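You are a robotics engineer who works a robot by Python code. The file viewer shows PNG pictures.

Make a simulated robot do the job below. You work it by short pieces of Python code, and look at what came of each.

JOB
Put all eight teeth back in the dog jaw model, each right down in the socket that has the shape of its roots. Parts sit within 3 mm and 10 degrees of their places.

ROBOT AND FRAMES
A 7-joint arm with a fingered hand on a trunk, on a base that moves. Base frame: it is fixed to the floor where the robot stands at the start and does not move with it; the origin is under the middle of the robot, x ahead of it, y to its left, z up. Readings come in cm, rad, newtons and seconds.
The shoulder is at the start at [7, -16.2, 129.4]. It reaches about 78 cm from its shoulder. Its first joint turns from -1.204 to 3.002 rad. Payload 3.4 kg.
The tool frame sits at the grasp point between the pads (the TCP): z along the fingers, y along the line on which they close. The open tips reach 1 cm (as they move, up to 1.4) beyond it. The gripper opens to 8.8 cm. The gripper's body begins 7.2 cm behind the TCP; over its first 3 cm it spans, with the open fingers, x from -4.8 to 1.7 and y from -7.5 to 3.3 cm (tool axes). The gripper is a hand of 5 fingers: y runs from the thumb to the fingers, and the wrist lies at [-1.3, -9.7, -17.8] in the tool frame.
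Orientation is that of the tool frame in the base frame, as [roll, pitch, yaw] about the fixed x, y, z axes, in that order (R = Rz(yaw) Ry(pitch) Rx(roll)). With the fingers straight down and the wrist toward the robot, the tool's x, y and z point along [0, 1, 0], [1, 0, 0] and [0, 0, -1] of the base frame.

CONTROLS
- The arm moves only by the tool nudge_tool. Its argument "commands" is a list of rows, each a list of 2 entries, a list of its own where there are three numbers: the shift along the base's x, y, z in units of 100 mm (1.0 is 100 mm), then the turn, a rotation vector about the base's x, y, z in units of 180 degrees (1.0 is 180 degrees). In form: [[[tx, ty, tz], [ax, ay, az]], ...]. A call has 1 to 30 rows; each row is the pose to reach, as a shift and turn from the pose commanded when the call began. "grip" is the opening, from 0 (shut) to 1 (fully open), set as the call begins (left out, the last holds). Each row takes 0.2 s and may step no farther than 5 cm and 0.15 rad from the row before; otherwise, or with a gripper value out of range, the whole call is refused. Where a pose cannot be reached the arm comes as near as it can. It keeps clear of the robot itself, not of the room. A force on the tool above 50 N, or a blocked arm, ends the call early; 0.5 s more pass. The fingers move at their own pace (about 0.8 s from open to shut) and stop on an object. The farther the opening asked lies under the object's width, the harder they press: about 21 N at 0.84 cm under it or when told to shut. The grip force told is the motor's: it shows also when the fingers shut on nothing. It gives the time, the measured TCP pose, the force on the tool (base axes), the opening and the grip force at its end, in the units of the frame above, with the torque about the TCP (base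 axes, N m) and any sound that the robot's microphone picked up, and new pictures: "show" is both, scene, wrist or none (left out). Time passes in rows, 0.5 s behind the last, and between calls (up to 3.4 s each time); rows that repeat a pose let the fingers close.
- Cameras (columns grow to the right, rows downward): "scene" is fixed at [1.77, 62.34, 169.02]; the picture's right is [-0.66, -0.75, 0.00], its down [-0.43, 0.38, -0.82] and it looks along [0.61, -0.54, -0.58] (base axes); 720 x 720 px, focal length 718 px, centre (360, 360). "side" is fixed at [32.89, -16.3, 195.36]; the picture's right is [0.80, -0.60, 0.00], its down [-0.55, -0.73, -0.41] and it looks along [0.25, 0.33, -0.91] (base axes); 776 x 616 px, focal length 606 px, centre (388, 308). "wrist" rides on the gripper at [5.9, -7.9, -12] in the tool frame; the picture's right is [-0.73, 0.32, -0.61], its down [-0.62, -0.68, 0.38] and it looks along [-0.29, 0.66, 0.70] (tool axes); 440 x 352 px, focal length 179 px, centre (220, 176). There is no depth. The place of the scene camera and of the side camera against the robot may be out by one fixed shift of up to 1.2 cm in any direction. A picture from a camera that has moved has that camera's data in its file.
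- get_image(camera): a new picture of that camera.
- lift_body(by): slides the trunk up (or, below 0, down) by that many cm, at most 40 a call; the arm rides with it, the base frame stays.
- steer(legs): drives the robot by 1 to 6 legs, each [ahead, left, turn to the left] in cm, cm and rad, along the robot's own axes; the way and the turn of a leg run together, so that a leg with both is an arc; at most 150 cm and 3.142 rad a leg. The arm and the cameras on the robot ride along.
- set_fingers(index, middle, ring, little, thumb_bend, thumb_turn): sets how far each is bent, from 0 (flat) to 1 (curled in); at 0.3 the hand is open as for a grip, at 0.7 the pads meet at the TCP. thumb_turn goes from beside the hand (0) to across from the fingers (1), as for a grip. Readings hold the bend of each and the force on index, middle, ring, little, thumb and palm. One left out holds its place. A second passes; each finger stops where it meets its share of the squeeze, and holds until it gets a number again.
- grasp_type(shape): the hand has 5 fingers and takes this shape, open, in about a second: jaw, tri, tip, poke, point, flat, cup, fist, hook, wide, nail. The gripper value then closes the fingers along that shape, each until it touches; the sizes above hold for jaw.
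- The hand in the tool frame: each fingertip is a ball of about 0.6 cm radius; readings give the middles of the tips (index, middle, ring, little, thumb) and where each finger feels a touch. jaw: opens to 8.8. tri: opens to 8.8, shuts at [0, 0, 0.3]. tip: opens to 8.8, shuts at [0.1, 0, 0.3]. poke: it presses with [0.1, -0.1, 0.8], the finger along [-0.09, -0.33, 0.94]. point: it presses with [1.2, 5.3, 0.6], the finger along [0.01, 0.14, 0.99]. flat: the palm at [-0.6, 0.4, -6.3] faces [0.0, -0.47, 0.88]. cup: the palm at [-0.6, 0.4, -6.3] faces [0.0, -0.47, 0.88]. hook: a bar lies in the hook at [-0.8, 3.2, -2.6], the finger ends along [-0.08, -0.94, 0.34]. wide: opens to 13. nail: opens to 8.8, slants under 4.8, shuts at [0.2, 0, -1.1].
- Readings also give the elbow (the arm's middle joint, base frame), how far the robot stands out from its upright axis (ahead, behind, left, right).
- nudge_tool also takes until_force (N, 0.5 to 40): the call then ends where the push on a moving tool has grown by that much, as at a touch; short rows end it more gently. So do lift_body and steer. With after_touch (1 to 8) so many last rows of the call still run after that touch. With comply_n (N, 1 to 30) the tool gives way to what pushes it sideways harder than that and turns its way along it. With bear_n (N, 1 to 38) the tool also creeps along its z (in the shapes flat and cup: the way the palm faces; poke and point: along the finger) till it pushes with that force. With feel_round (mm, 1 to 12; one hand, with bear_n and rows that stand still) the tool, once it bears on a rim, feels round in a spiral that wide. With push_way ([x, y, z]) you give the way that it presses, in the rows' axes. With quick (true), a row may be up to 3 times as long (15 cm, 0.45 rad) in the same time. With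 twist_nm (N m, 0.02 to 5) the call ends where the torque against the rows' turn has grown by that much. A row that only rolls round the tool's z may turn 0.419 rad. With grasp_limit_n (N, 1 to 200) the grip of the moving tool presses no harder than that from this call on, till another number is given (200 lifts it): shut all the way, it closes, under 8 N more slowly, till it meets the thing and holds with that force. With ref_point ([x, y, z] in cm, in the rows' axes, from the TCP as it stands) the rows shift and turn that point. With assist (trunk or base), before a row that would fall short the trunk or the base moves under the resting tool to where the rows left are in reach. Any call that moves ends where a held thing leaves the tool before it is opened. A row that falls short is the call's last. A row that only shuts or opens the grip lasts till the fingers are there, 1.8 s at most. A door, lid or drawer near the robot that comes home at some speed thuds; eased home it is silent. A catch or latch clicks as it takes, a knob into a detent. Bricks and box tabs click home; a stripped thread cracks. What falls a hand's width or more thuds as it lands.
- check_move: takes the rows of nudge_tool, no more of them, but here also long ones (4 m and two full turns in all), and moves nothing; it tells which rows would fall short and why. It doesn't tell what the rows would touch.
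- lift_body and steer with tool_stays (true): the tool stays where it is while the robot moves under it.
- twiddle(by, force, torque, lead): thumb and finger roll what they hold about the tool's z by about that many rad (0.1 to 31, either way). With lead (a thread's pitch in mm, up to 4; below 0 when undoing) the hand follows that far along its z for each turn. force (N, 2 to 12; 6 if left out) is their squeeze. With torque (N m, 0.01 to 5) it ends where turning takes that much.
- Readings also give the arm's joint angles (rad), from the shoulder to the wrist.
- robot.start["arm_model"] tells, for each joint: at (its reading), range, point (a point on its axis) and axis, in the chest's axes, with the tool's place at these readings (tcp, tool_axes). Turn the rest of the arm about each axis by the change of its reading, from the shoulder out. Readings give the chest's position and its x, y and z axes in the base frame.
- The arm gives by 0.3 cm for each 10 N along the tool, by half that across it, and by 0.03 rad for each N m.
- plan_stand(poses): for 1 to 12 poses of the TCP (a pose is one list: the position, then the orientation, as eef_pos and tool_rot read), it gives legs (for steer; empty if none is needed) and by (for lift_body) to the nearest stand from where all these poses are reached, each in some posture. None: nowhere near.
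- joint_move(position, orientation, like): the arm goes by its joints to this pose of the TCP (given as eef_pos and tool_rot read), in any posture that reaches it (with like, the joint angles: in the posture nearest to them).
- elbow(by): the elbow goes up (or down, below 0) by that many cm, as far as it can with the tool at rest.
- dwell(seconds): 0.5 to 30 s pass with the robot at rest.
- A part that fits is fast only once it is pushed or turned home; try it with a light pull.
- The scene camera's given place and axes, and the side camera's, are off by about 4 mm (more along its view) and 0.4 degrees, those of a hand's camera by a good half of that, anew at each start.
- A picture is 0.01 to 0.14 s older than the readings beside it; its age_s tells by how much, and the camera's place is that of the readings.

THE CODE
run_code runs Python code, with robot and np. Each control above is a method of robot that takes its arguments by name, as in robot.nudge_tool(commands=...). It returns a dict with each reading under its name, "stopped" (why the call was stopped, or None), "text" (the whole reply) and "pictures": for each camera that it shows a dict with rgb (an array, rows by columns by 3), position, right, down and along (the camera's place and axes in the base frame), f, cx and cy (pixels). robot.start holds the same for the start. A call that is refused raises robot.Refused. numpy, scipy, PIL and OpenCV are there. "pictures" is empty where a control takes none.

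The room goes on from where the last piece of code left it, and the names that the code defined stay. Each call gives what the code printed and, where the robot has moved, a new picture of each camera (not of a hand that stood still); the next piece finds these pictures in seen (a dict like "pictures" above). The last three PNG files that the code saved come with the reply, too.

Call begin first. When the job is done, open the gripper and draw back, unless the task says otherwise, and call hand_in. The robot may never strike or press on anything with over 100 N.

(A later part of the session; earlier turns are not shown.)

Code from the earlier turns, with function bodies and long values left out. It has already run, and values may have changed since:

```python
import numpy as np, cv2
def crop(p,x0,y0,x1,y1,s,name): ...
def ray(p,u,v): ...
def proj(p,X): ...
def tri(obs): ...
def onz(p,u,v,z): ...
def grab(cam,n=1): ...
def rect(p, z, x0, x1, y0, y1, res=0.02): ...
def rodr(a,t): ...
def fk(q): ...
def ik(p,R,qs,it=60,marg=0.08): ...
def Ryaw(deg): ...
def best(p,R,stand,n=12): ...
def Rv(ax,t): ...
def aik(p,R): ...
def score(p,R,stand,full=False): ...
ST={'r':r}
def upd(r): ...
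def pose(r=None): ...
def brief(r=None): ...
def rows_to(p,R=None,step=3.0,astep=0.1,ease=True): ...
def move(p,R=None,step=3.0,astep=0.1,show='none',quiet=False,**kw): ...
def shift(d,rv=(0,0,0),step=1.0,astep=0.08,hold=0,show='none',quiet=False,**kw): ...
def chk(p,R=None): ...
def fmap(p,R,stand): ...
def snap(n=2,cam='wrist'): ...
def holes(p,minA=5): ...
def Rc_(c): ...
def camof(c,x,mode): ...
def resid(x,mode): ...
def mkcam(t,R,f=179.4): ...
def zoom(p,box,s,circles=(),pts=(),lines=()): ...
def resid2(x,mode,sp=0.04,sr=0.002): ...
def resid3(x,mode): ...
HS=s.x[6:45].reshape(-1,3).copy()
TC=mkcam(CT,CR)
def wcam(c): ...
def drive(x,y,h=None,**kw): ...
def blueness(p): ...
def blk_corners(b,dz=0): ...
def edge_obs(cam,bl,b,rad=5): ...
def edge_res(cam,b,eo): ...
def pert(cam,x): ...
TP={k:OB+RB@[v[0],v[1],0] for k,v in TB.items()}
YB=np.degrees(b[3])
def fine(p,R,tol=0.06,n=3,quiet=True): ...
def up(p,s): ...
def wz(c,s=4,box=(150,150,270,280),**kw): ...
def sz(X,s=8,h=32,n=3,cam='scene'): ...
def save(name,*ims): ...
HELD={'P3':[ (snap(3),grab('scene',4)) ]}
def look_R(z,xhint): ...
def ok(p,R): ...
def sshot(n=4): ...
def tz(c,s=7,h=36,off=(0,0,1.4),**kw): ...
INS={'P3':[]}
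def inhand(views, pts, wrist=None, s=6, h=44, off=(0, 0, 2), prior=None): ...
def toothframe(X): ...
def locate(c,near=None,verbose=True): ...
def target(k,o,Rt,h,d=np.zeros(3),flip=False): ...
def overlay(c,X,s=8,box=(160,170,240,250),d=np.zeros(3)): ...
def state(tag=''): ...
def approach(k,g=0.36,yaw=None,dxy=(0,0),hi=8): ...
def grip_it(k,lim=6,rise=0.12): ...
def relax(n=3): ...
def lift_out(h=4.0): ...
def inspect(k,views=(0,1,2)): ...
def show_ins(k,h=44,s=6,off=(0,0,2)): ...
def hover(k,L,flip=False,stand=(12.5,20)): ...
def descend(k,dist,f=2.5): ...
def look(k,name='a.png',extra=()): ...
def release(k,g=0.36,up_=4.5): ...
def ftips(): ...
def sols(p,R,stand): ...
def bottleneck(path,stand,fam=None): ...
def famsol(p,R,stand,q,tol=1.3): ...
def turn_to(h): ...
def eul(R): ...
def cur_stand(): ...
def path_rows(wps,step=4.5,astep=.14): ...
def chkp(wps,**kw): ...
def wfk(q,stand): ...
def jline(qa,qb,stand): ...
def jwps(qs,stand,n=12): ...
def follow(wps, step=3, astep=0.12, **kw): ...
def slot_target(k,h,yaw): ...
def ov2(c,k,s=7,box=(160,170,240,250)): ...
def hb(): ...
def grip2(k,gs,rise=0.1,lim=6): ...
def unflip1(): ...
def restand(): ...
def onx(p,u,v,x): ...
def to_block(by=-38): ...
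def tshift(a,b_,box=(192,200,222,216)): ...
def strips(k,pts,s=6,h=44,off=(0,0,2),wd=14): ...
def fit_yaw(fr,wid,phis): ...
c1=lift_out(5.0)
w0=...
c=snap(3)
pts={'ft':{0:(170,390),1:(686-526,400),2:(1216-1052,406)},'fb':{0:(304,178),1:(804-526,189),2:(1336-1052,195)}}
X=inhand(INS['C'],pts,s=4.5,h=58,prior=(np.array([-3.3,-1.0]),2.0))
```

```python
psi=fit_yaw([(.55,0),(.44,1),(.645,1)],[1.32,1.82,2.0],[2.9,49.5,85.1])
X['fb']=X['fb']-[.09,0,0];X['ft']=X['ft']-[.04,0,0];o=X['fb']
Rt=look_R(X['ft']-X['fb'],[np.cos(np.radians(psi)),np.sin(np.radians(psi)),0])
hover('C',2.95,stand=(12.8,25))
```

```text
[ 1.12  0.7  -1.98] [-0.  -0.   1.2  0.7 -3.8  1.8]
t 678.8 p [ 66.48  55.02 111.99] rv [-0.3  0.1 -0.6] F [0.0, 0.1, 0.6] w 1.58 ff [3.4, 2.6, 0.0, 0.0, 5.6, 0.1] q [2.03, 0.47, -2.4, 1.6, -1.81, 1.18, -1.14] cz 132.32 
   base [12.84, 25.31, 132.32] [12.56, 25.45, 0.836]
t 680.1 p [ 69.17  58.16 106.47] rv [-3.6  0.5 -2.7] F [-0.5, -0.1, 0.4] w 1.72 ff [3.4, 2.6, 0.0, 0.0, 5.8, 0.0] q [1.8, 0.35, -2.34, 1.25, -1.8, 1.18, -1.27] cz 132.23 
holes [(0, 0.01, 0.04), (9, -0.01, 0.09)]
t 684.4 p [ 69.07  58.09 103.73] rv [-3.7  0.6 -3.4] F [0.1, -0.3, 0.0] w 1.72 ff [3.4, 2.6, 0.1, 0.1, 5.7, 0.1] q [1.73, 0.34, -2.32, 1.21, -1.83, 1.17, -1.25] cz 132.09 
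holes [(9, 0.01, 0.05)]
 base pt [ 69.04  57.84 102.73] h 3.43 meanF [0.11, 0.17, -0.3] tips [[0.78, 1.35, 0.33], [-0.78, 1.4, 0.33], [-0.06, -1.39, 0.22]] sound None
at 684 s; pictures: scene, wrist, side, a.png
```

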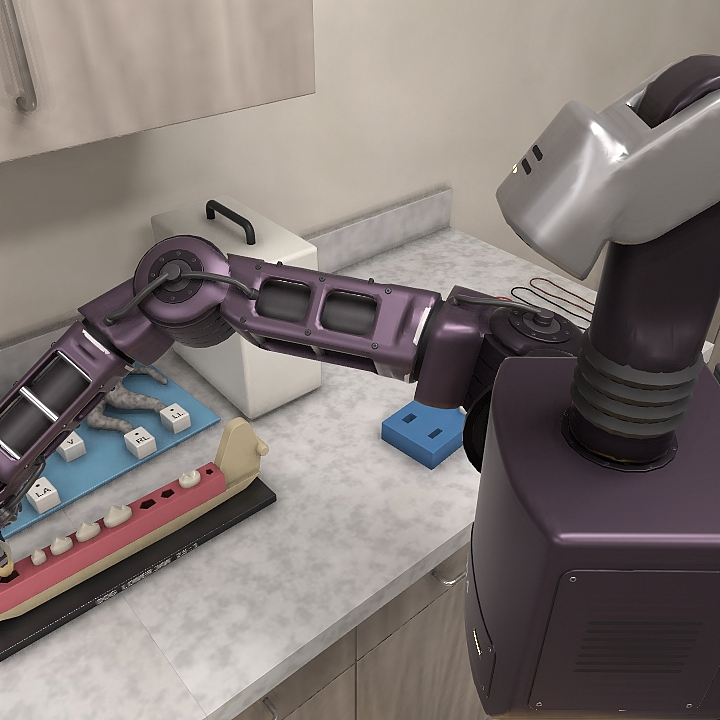

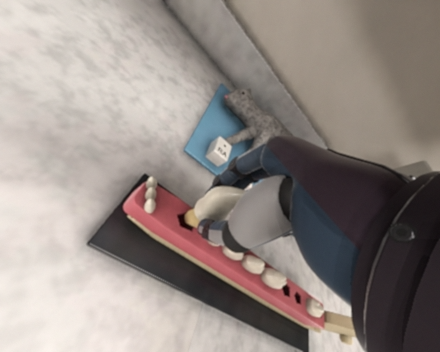

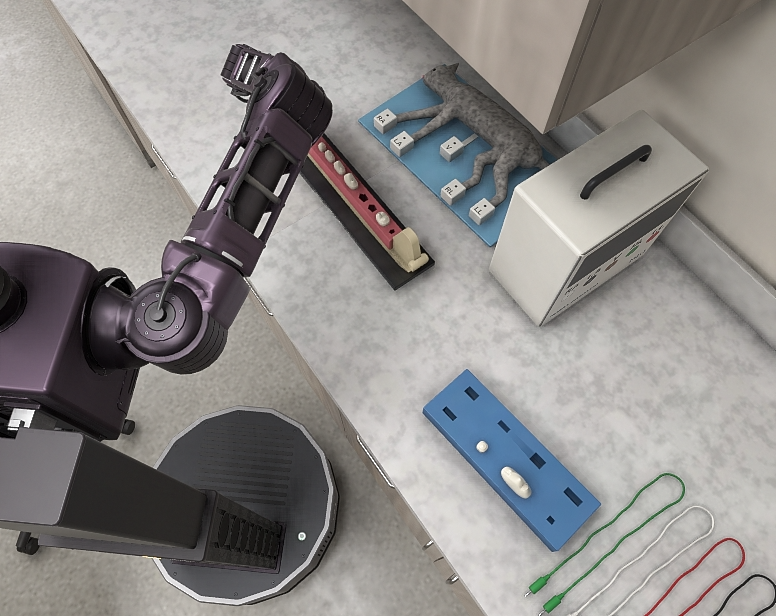

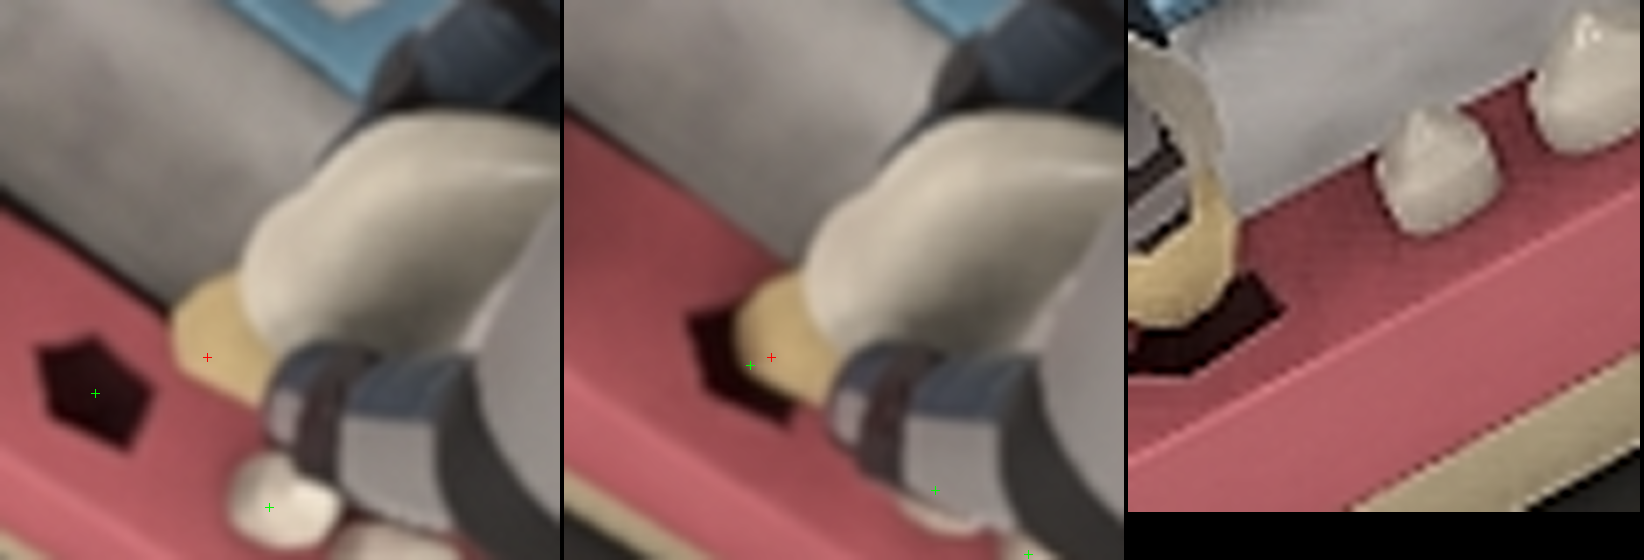

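```python
r=descend('C',2.0,2.5);look('C','a.png')
if not r['stopped']:
    r=descend('C',1.8,3.0);look('C','b.png')
```

```text
t 690.3 p [ 69.04  58.11 101.66] rv [-3.7  0.6 -3.4] F [1.4, 0.7, -0.4] w 1.49 ff [3.1, 2.4, 0.1, 0.1, 5.4, 0.0] q [1.69, 0.35, -2.29, 1.2, -1.87, 1.18, -1.24] cz 131.1 
 base pt [ 69.01  57.86 100.66] h 1.36 meanF [0.66, 0.0, -0.06] tips [[0.67, 1.34, 0.38], [-0.77, 1.53, 0.37], [-0.04, -1.33, 0.3]] sound None
t 695.9 p [ 69.08  58.1  100.24] rv [-3.5  0.6 -3.3] F [-0.3, -0.6, -0.1] w 1.73 ff [3.8, 2.3, 0.0, 0.1, 5.4, 0.1] q [1.66, 0.34, -2.29, 1.17, -1.88, 1.16, -1.24] cz 131.1 STOP:stopped in row 25: the force on the tool changed by as much as was asked; the commanded pose now lies on the row's line, as far along as the tool got
 base pt [69.05 57.85 99.24] h -0.06 meanF None tips [[0.67, 1.36, 0.27], [-0.64, 1.39, 0.28], [0.0, -1.43, 0.2]] sound None
at 696 s; pictures: scene, wrist, side, a.png, b.png
```

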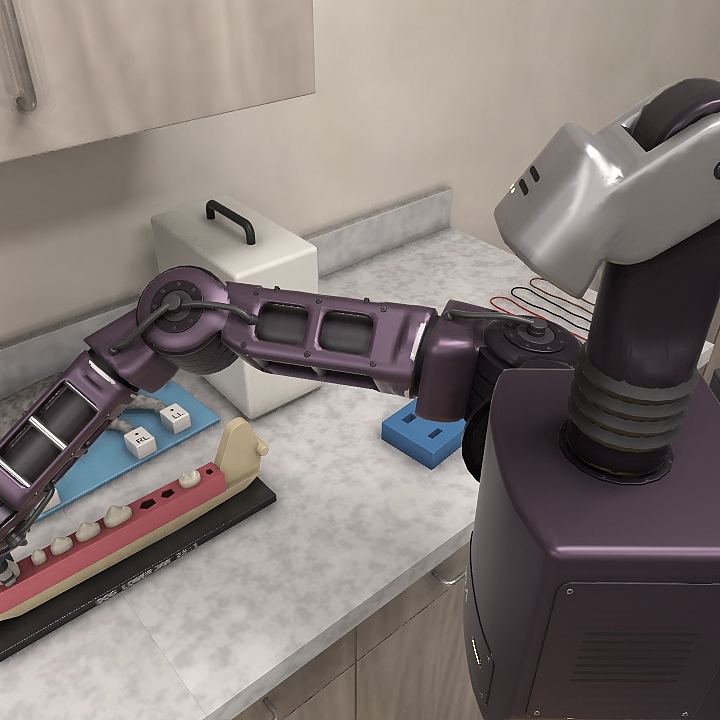

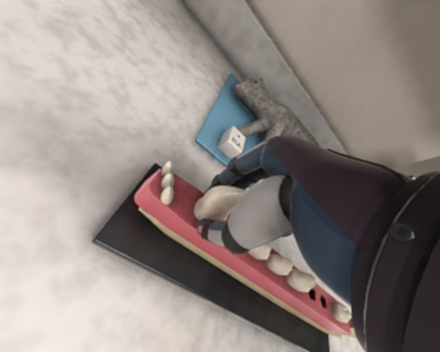

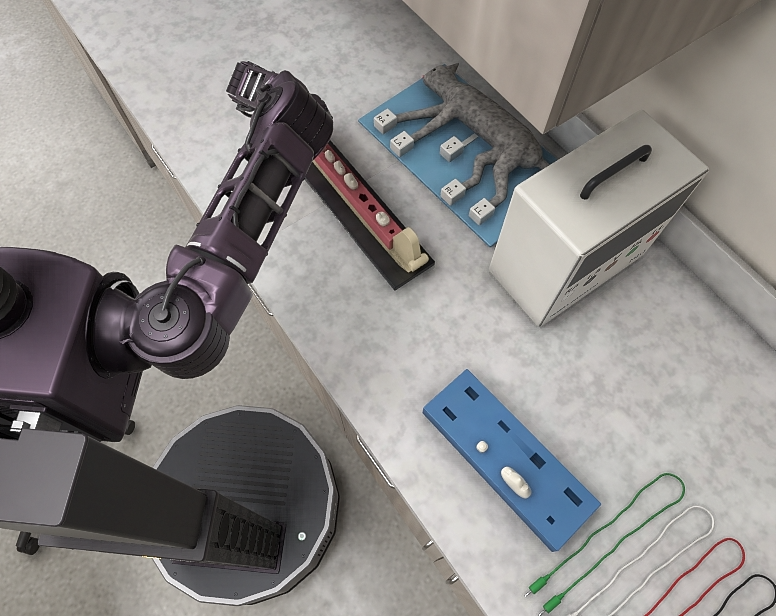

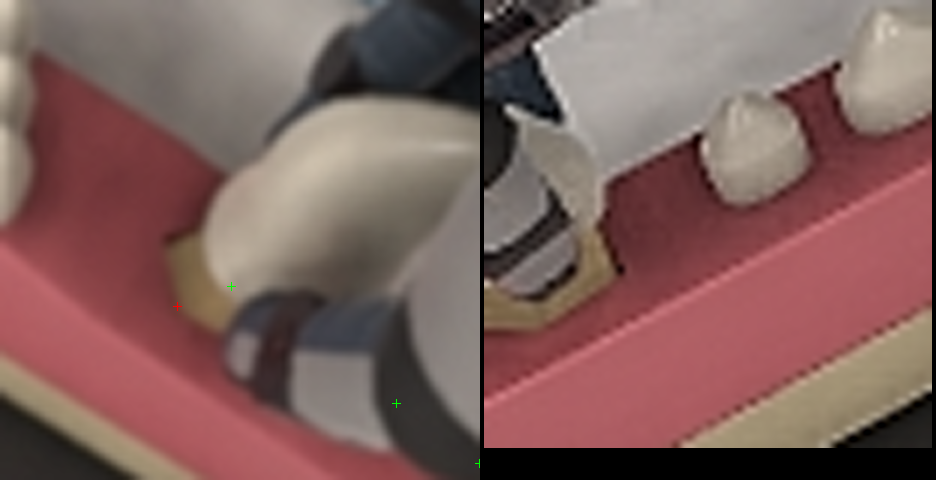

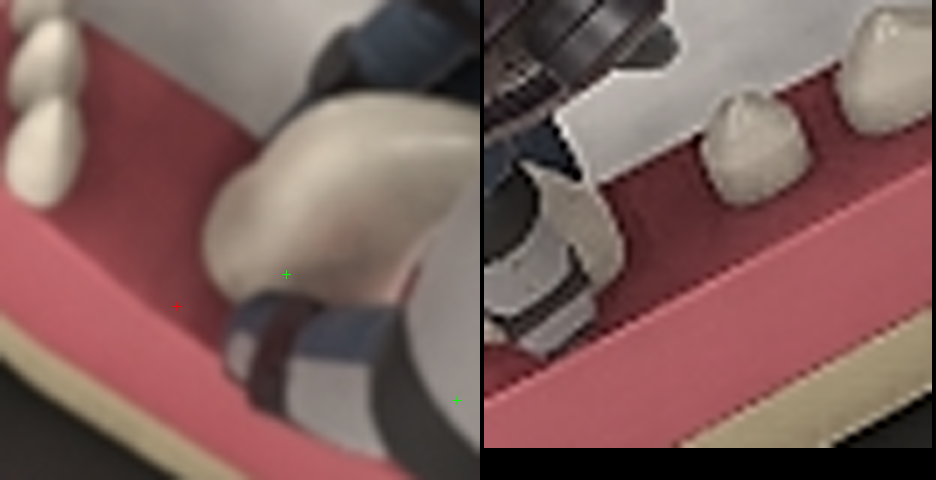

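```python
ims=release('C',0.46,7.0)
save('c.png',ims[0],sz(HS[0],6,40))
to_block(-34)
move(up(TP['M3'],8),Ryaw(YB),step=2,grip=0.36)
print(ST['r']['bend'])
r=upd(robot.set_fingers(ring=0.3,little=0.3));print(r['text'])
```

```text
t 700.4 p [ 69.2   58.1  107.19] rv [-3.5  0.6 -3.4] F [-0.1, -0.4, -0.4] w 4.05 ff [0.0, 0.1, 0.1, 0.0, 0.0, 0.0] q [1.8, 0.39, -2.25, 1.26, -1.82, 1.26, -1.3] cz 131.1 
t 706.4 p [ 56.69  -6.44 111.89] rv [-0.1 -0.1  0.8] F [-0.7, 0.3, -0.1] w 4.05 ff [0.0, 0.0, 0.0, 0.1, 0.0, 0.0] q [1.99, 0.59, -2.26, 1.69, -1.91, 1.31, -1.16] cz 131.09 
   base [3.56, -34.91, 131.09] [2.55, -35.04, 0.841]
t 707.8 p [ 56.89  -8.74 103.73] rv [0.1 0.  4.7] F [0.0, 0.8, -0.7] w 3.26 ff [0.1, 0.0, 0.0, 0.1, 0.1, 0.1] q [1.84, 0.64, -2.32, 1.73, -2.12, 1.18, -1.07] cz 131.03 
[0.56, 0.55, 0.95, 0.96, 0.54, 1.0]
time: 709.1
eef_pos: [56.92, -8.69, 103.74]
tool_rot: [-3.141, -0.002, 1.652]
force: [-0.1, 0.8, -0.7]
mean force: [0.05, 0.15, -0.05]
moment: [-0.03, 0.03, 0.05]
width: 2.95
finger_force: 0.1
shape: fingers
bend: [0.56, 0.55, 0.9, 0.91, 0.54, 1.0]
finger forces: [0.1, 0.0, 0.0, 0.0, 0.0, 0.0]
fingertips: [[0.79, 2.16, 0.32], [-0.8, 2.21, 0.32], [-2.28, -0.47, -3.88], [-3.13, -0.74, -4.5], [0.08, -2.2, 0.17]]
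joint angles: [1.836, 0.639, -2.316, 1.73, -2.117, 1.185, -1.073]
elbow: [49.54, -32.62, 135.99]
trunk travel left (down, up): [-79.7, 14.3]
robot x, y, heading: [2.55, -35.04, 0.841]
stands out: [59.6, 26.1, 26.1, 40.8]
chest position: [3.55, -35.09, 131.03]
chest axes: [[0.6644, 0.7474, -0.001], [-0.7474, 0.6644, 0.0016], [0.0019, -0.0003, 1.0]]
at 709 s; pictures: scene, wrist, side, c.png
```

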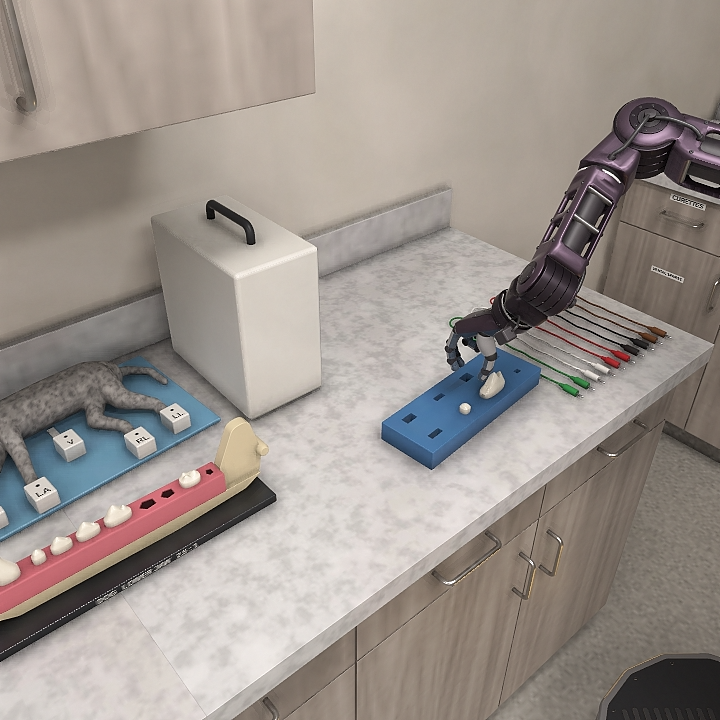

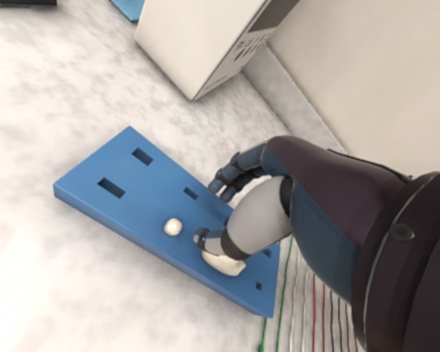

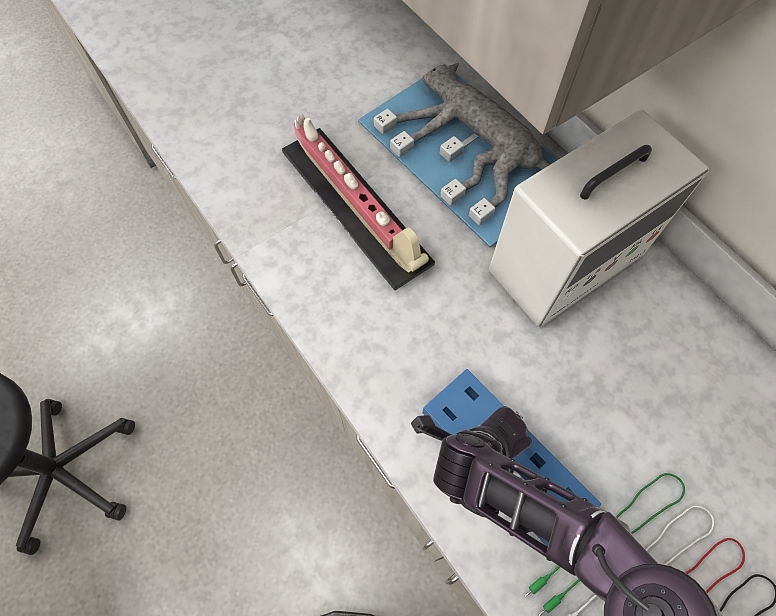

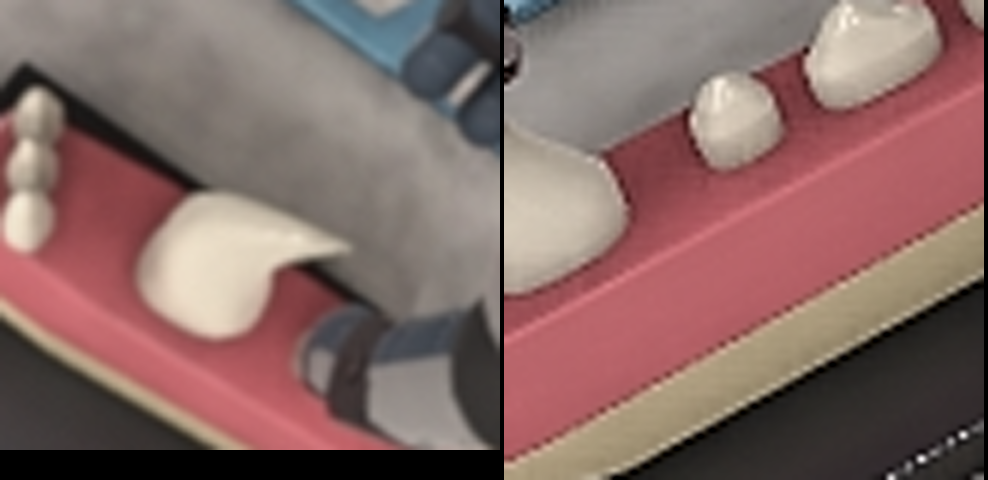

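```python
r=upd(robot.dwell(seconds=3));print(r['bend'],r['fingertips'])
r=upd(robot.set_fingers(ring=0.3,little=0.3));print(r['bend'],r['fingertips'])
r=upd(robot.dwell(seconds=3));print(r['bend'],r['fingertips'])
```

```text
[0.56, 0.55, 0.76, 0.77, 0.55, 1.0] [[0.79, 2.16, 0.32], [-0.8, 2.21, 0.32], [-2.23, 0.9, -2.11], [-3.14, 0.56, -2.69], [0.08, -2.2, 0.17]]
[0.56, 0.55, 0.69, 0.73, 0.55, 1.0] [[0.79, 2.16, 0.32], [-0.8, 2.21, 0.32], [-2.21, 1.88, -1.36], [-3.2, 1.1, -2.4], [0.08, -2.2, 0.17]]
[0.56, 0.55, 0.53, 0.64, 0.54, 1.0] [[0.79, 2.16, 0.32], [-0.8, 2.21, 0.32], [-2.16, 2.76, -0.53], [-3.18, 1.95, -1.64], [-0.07, -2.31, 0.21]]
at 716 s; pictures: scene, wrist, side
```

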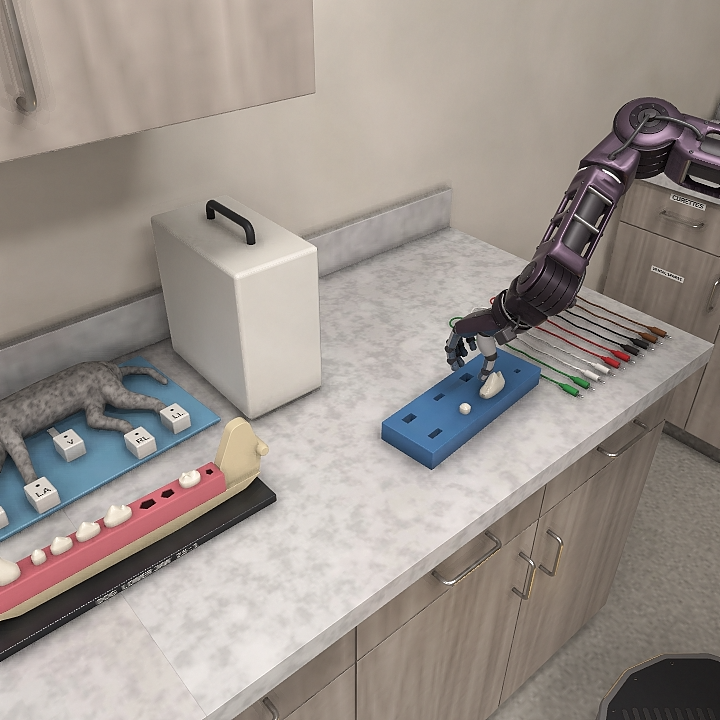

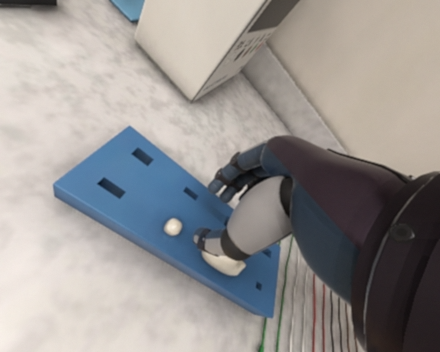

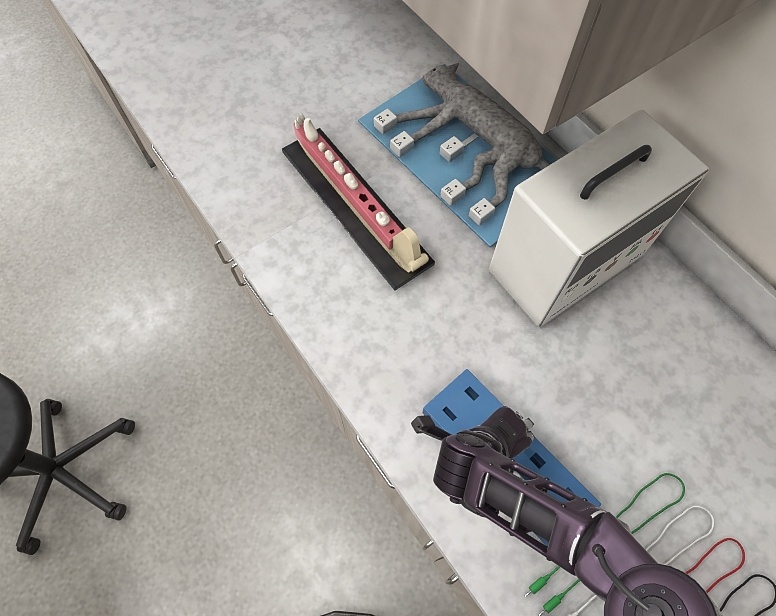

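```python
def fshow():
    r=ST['r'];print(r['time'],r['bend'],r['finger forces'],np.array(r['fingertips']).tolist(),r.get('mean force'))
upd(robot.dwell(seconds=12));fshow()
upd(robot.set_fingers(index=0.63,middle=0.63,thumb_bend=0.63));fshow()
upd(robot.dwell(seconds=2));fshow()
upd(robot.set_fingers(index=0.55,middle=0.55,thumb_bend=0.55));fshow()
upd(robot.dwell(seconds=2));fshow()
```

```text
728.5 [0.56, 0.55, 0.38, 0.58, 0.54, 1.0] [0.0, 0.1, 0.0, 0.0, 0.1, 0.0] [[0.79, 2.16, 0.32], [-0.8, 2.21, 0.32], [-2.29, 4.24, -0.09], [-3.26, 2.44, -1.47], [-0.07, -2.31, 0.21]] [-0.02, 0.0, 0.02]
729.7 [0.61, 0.61, 0.38, 0.58, 0.62, 1.0] [0.1, 0.0, 0.0, 0.0, 0.1, 0.0] [[0.48, 1.59, 0.32], [-0.97, 1.61, 0.35], [-2.29, 4.24, -0.09], [-3.26, 2.44, -1.47], [0.03, -1.44, 0.18]] [0.07, -0.05, -0.12]
731.7 [0.63, 0.63, 0.38, 0.58, 0.62, 1.0] [0.0, 0.0, 0.0, 0.0, 0.0, 0.0] [[0.43, 1.42, 0.32], [-0.95, 1.4, 0.26], [-2.29, 4.24, -0.09], [-3.26, 2.44, -1.47], [0.18, -1.45, 0.18]] [0.37, -0.09, 0.05]
733.0 [0.56, 0.56, 0.38, 0.58, 0.56, 1.0] [0.1, 0.1, 0.0, 0.1, 0.1, 0.0] [[0.49, 2.09, 0.29], [-1.08, 2.15, 0.32], [-2.29, 4.24, -0.09], [-3.26, 2.44, -1.47], [-0.03, -2.28, 0.33]] [0.07, -0.03, -0.12]
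735.0 [0.55, 0.55, 0.38, 0.58, 0.56, 1.0] [0.1, 0.0, 0.1, 0.1, 0.0, 0.1] [[0.53, 2.18, 0.39], [-1.01, 2.2, 0.38], [-2.29, 4.24, -0.09], [-3.26, 2.44, -1.47], [-0.03, -2.28, 0.33]] [-0.32, -0.09, 0.07]
at 735 s; pictures: scene, wrist, side
```

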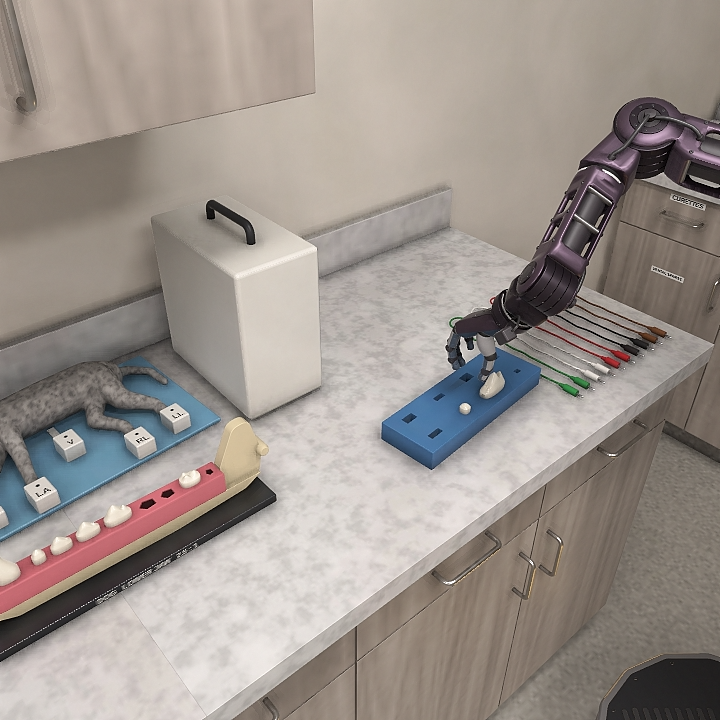

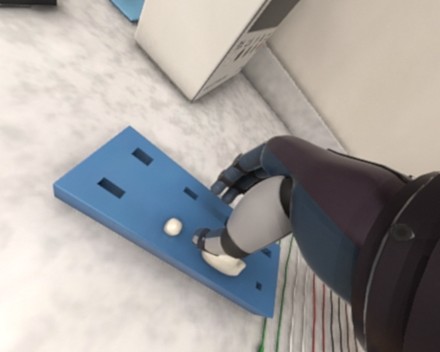

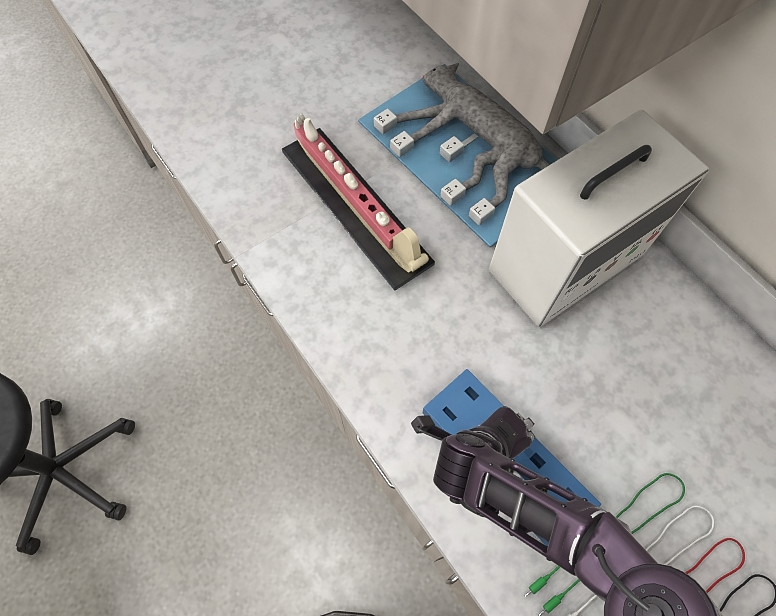

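```python
upd(robot.grasp_type(shape='tri'));upd(robot.dwell(seconds=2));fshow()
approach('M3',0.38,dxy=(0.03,0));fshow()
save('a.png',*grip2('M3',(0.27,0.2,0.08),rise=0.05,lim=5))
```

```text
738.0 [0.32, 0.3, 0.95, 0.96, 0.3, 0.97] [0.0, 0.1, 0.0, 0.0, 0.0, 0.1] [[0.7, 4.68, 0.41], [-0.72, 4.99, 0.33], [-2.06, -0.63, -4.67], [-3.14, -0.74, -5.11], [0.0, -4.97, 0.05]] [0.0, 0.01, 0.08]
t 742.4 p [57.1  -8.49 97.18] rv [-0.1  0.1  4.6] F [-0.2, -0.8, -0.6] w 3.33 ff [0.0, 0.0, 0.1, 0.0, 0.0, 0.0] q [1.65, 0.61, -2.27, 1.62, -2.24, 1.15, -1.03] cz 130.72 
742.4 [0.55, 0.55, 0.95, 0.96, 0.54, 1.0] [0.0, 0.0, 0.1, 0.0, 0.0, 0.0] [[0.69, 2.21, 0.28], [-0.66, 2.31, 0.31], [-2.08, -0.55, -4.75], [-3.14, -0.66, -5.2], [-0.03, -2.24, 0.2]] [-0.03, 0.0, -0.18]
t 745.8 p [57.01 -8.56 96.56] rv [-0.1  0.1  4.6] F [-0.4, -0.3, -0.3] w 3.4 ff [0.0, 0.1, 0.1, 0.0, 0.1, 0.0] q [1.63, 0.61, -2.27, 1.61, -2.25, 1.14, -1.02] cz 130.72 STOP:stopped in row 14: the force on the tool changed by as much as was asked; the commanded pose now lies on the row's line, as far along as the tool got
t 746.2 p [57.01 -8.55 96.56] rv [-0.1  0.1  4.6] F [-0.2, -0.5, -0.4] w 3.4 ff [0.0, 0.1, 0.1, 0.0, 0.1, 0.0] q [1.63, 0.61, -2.27, 1.61, -2.25, 1.14, -1.02] cz 130.72 
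t 747.8 p [57.   -8.55 96.59] rv [-0.1  0.1  4.6] F [-0.6, -0.1, 0.5] w 2.16 ff [0.1, 0.4, 0.0, 0.0, 0.2, 0.1] q [1.63, 0.61, -2.27, 1.61, -2.25, 1.14, -1.02] cz 130.73 
   tips [[0.62, 1.66, 0.33], [-0.75, 1.84, 0.5], [0.04, -1.82, 0.3]] meanF [0.08, 0.05, 0.19]
t 748.8 p [56.96 -8.56 96.57] rv [-0.1  0.1  4.6] F [-1.5, -1.1, 1.3] w 1.78 ff [0.8, 0.4, 0.1, 0.1, 2.4, 0.0] q [1.63, 0.61, -2.27, 1.61, -2.25, 1.14, -1.02] cz 130.72 STOP:stopped in row 3: the held thing left the tool; the commanded pose is now the measured one
   tips [[0.72, 1.28, 0.29], [-0.78, 1.33, 0.16], [-0.01, -1.2, 0.04]] meanF [-0.05, 0.06, 0.6]
t 750.2 p [56.97 -8.56 96.6 ] rv [-0.1  0.1  4.6] F [-0.7, 0.0, 1.4] w 1.38 ff [1.8, 1.3, 0.1, 0.0, 4.0, 0.0] q [1.63, 0.61, -2.27, 1.61, -2.25, 1.14, -1.02] cz 130.72 
   tips [[0.71, 1.19, 0.26], [-0.71, 1.18, 0.32], [0.03, -1.18, 0.18]] meanF [-1.03, -0.21, 0.57]
at 750 s; pictures: scene, wrist, side, a.png
```

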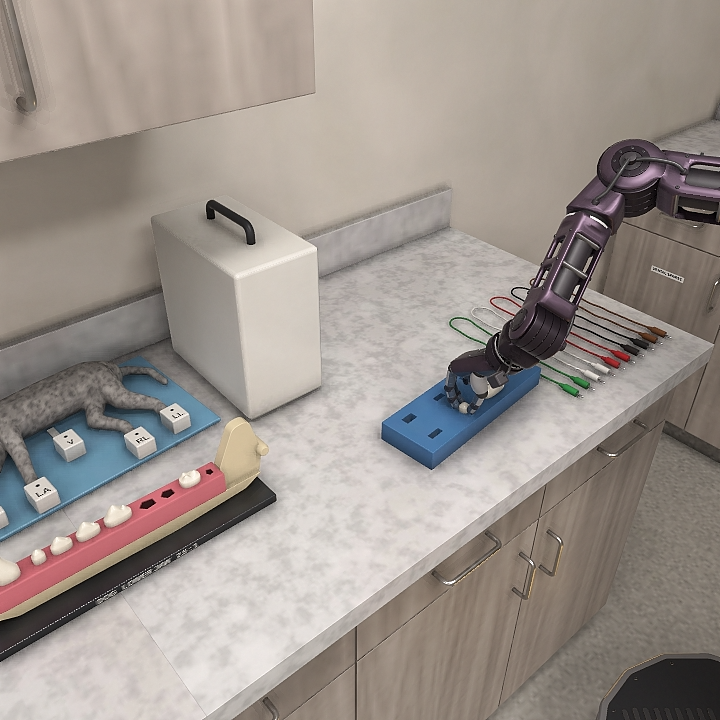

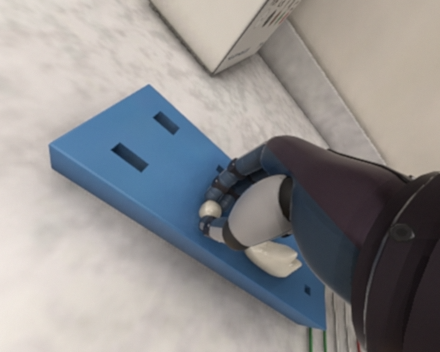

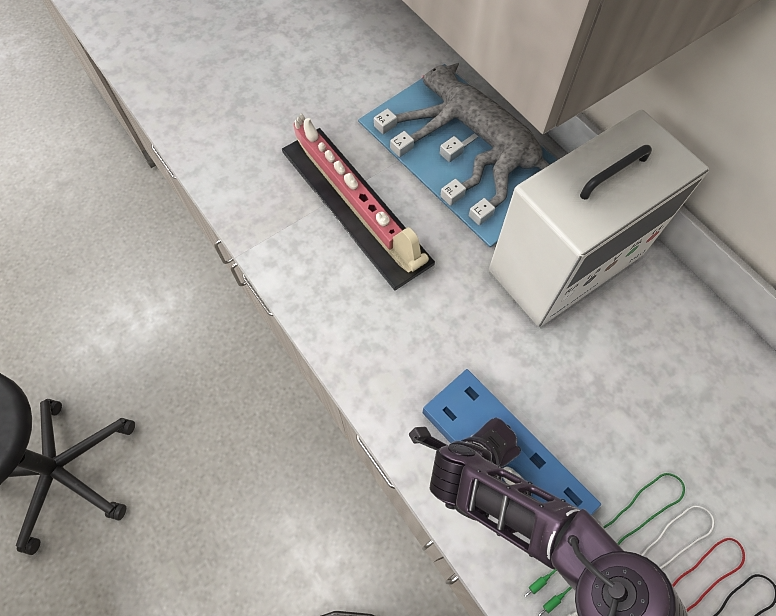

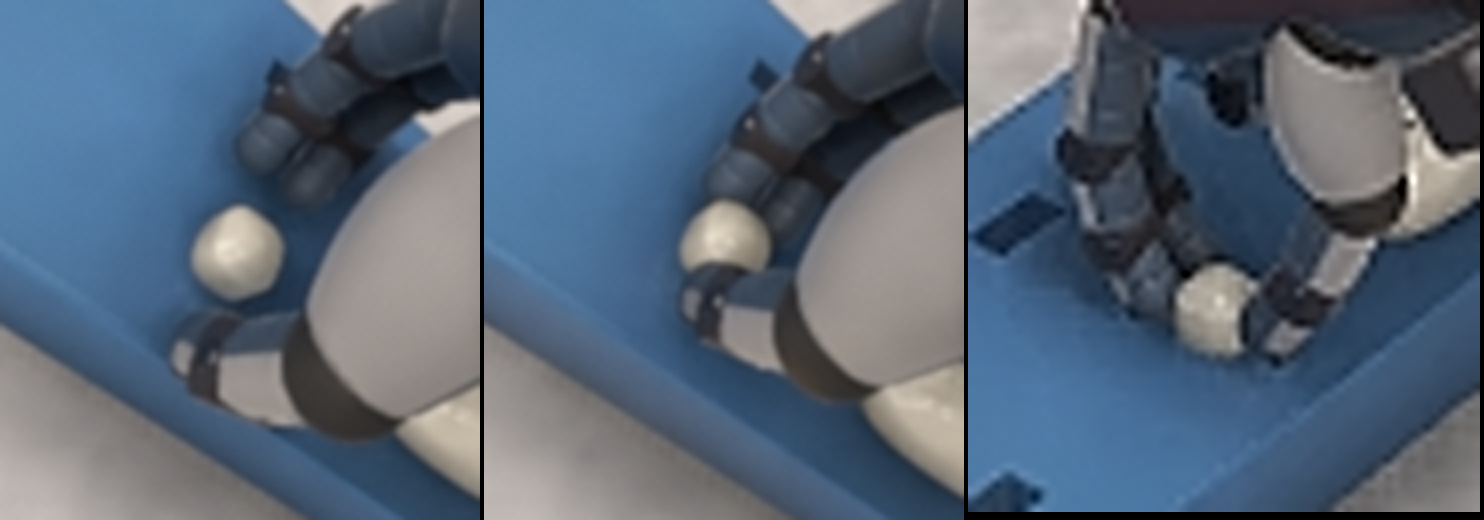

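```python
print(ST['r'].get('touch'))
upd(robot.set_fingers(ring=0.3,little=0.3));fshow()
for i in range(3):
    upd(robot.dwell(seconds=5));fshow()
print(ST['r'].get('touch'))
c=snap();save('a.png',wz(c),sz(TP['M3']+[0,0,2]))
```

```text
[[0.39, 0.84, 0.27], [-0.54, 0.83, 0.15], None, None, [-0.08, -0.66, 0.35]]
751.4 [0.65, 0.65, 0.96, 0.99, 0.64, 1.0] [1.9, 1.2, 0.0, 0.1, 3.9, 0.0] [[0.71, 1.19, 0.26], [-0.71, 1.18, 0.32], [-2.32, -0.48, -4.86], [-3.04, -0.49, -5.54], [0.03, -1.18, 0.18]] [-1.05, -0.2, 0.89]
756.4 [0.65, 0.65, 0.95, 0.98, 0.63, 1.0] [1.9, 1.2, 0.1, 0.0, 3.8, 0.1] [[0.71, 1.19, 0.26], [-0.71, 1.18, 0.32], [-2.34, -0.55, -4.66], [-2.91, -0.57, -5.36], [0.03, -1.18, 0.18]] [-0.69, -0.36, 0.62]
761.4 [0.65, 0.65, 0.95, 0.98, 0.63, 1.0] [1.8, 1.2, 0.0, 0.0, 3.8, 0.0] [[0.71, 1.19, 0.26], [-0.71, 1.18, 0.32], [-2.34, -0.55, -4.66], [-2.91, -0.57, -5.36], [0.03, -1.18, 0.18]] [-0.74, -0.33, 0.7]
766.4 [0.65, 0.65, 0.95, 0.98, 0.63, 1.0] [1.9, 1.2, 0.0, 0.0, 3.9, 0.0] [[0.71, 1.19, 0.26], [-0.71, 1.18, 0.32], [-2.34, -0.55, -4.66], [-2.91, -0.57, -5.36], [0.03, -1.18, 0.18]] [-0.79, -0.33, 0.67]
[[0.56, 0.75, 0.34], [-0.38, 0.85, 0.12], None, None, [0.01, -0.65, 0.25]]
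at 766 s; pictures: scene, wrist, side, a.png
```

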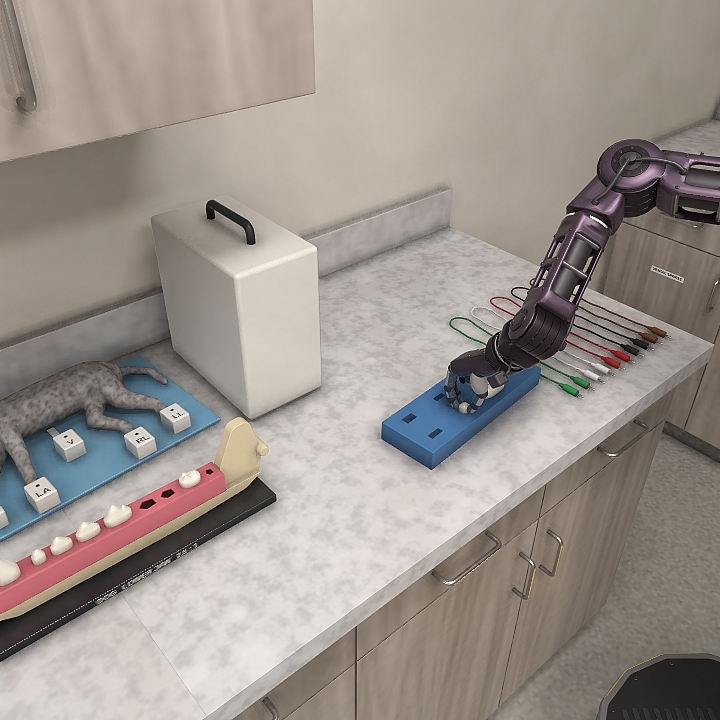

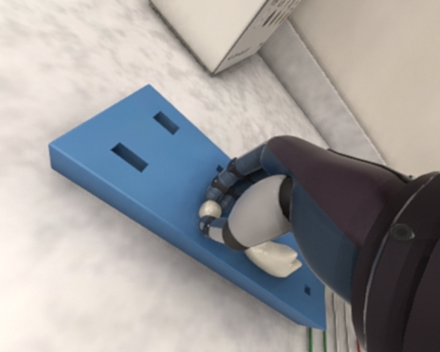

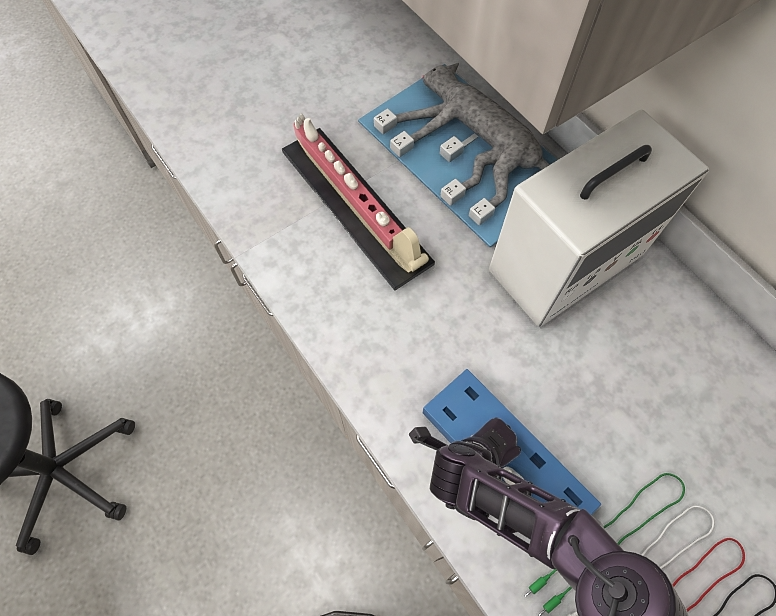

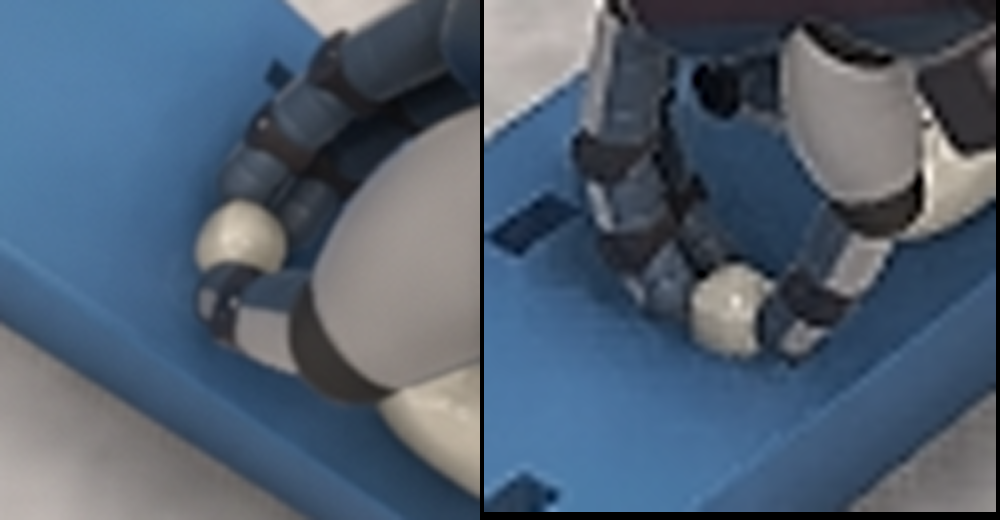

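```python
shift([0,0,0],hold=2,grasp_limit_n=14);fshow()
upd(robot.set_fingers(ring=0.3,little=0.3));fshow()
for i in range(2):
    upd(robot.dwell(seconds=2));fshow()
c=snap();save('a.png',wz(c),sz(TP['M3']+[0,0,2]))
```

```text
t 767.2 p [56.98 -8.57 96.59] rv [-0.1  0.1  4.6] F [-0.6, 0.2, 1.9] w 0.97 ff [1.9, 1.1, 0.0, 0.0, 3.9, 0.0] q [1.63, 0.61, -2.27, 1.61, -2.25, 1.14, -1.02] cz 130.71 
767.2 [0.65, 0.65, 0.89, 0.92, 0.63, 1.0] [1.9, 1.1, 0.0, 0.0, 3.9, 0.0] [[0.71, 1.19, 0.26], [-0.71, 1.18, 0.32], [-2.27, -0.28, -3.9], [-3.21, -0.64, -4.7], [0.03, -1.18, 0.18]] [-0.35, -0.66, 0.43]
768.5 [0.65, 0.65, 0.77, 0.81, 0.63, 1.0] [1.9, 1.2, 0.1, 0.1, 3.9, 0.1] [[0.71, 1.19, 0.26], [-0.71, 1.18, 0.32], [-2.18, 0.59, -2.2], [-3.15, -0.06, -3.31], [0.03, -1.18, 0.18]] [-0.69, -0.28, 0.64]
770.5 [0.65, 0.65, 0.76, 0.8, 0.64, 1.0] [2.0, 1.2, 0.0, 0.0, 4.0, 0.0] [[0.71, 1.19, 0.26], [-0.71, 1.18, 0.32], [-2.2, 0.84, -2.04], [-3.23, 0.06, -3.29], [0.03, -1.18, 0.18]] [-0.89, -0.38, 0.68]
772.5 [0.65, 0.65, 0.76, 0.8, 0.64, 1.0] [2.2, 1.3, 0.1, 0.0, 4.0, 0.0] [[0.71, 1.19, 0.26], [-0.71, 1.18, 0.32], [-2.2, 0.84, -2.04], [-3.23, 0.06, -3.29], [0.03, -1.18, 0.18]] [-0.6, -0.31, 0.75]
at 773 s; pictures: scene, wrist, side, a.png
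```

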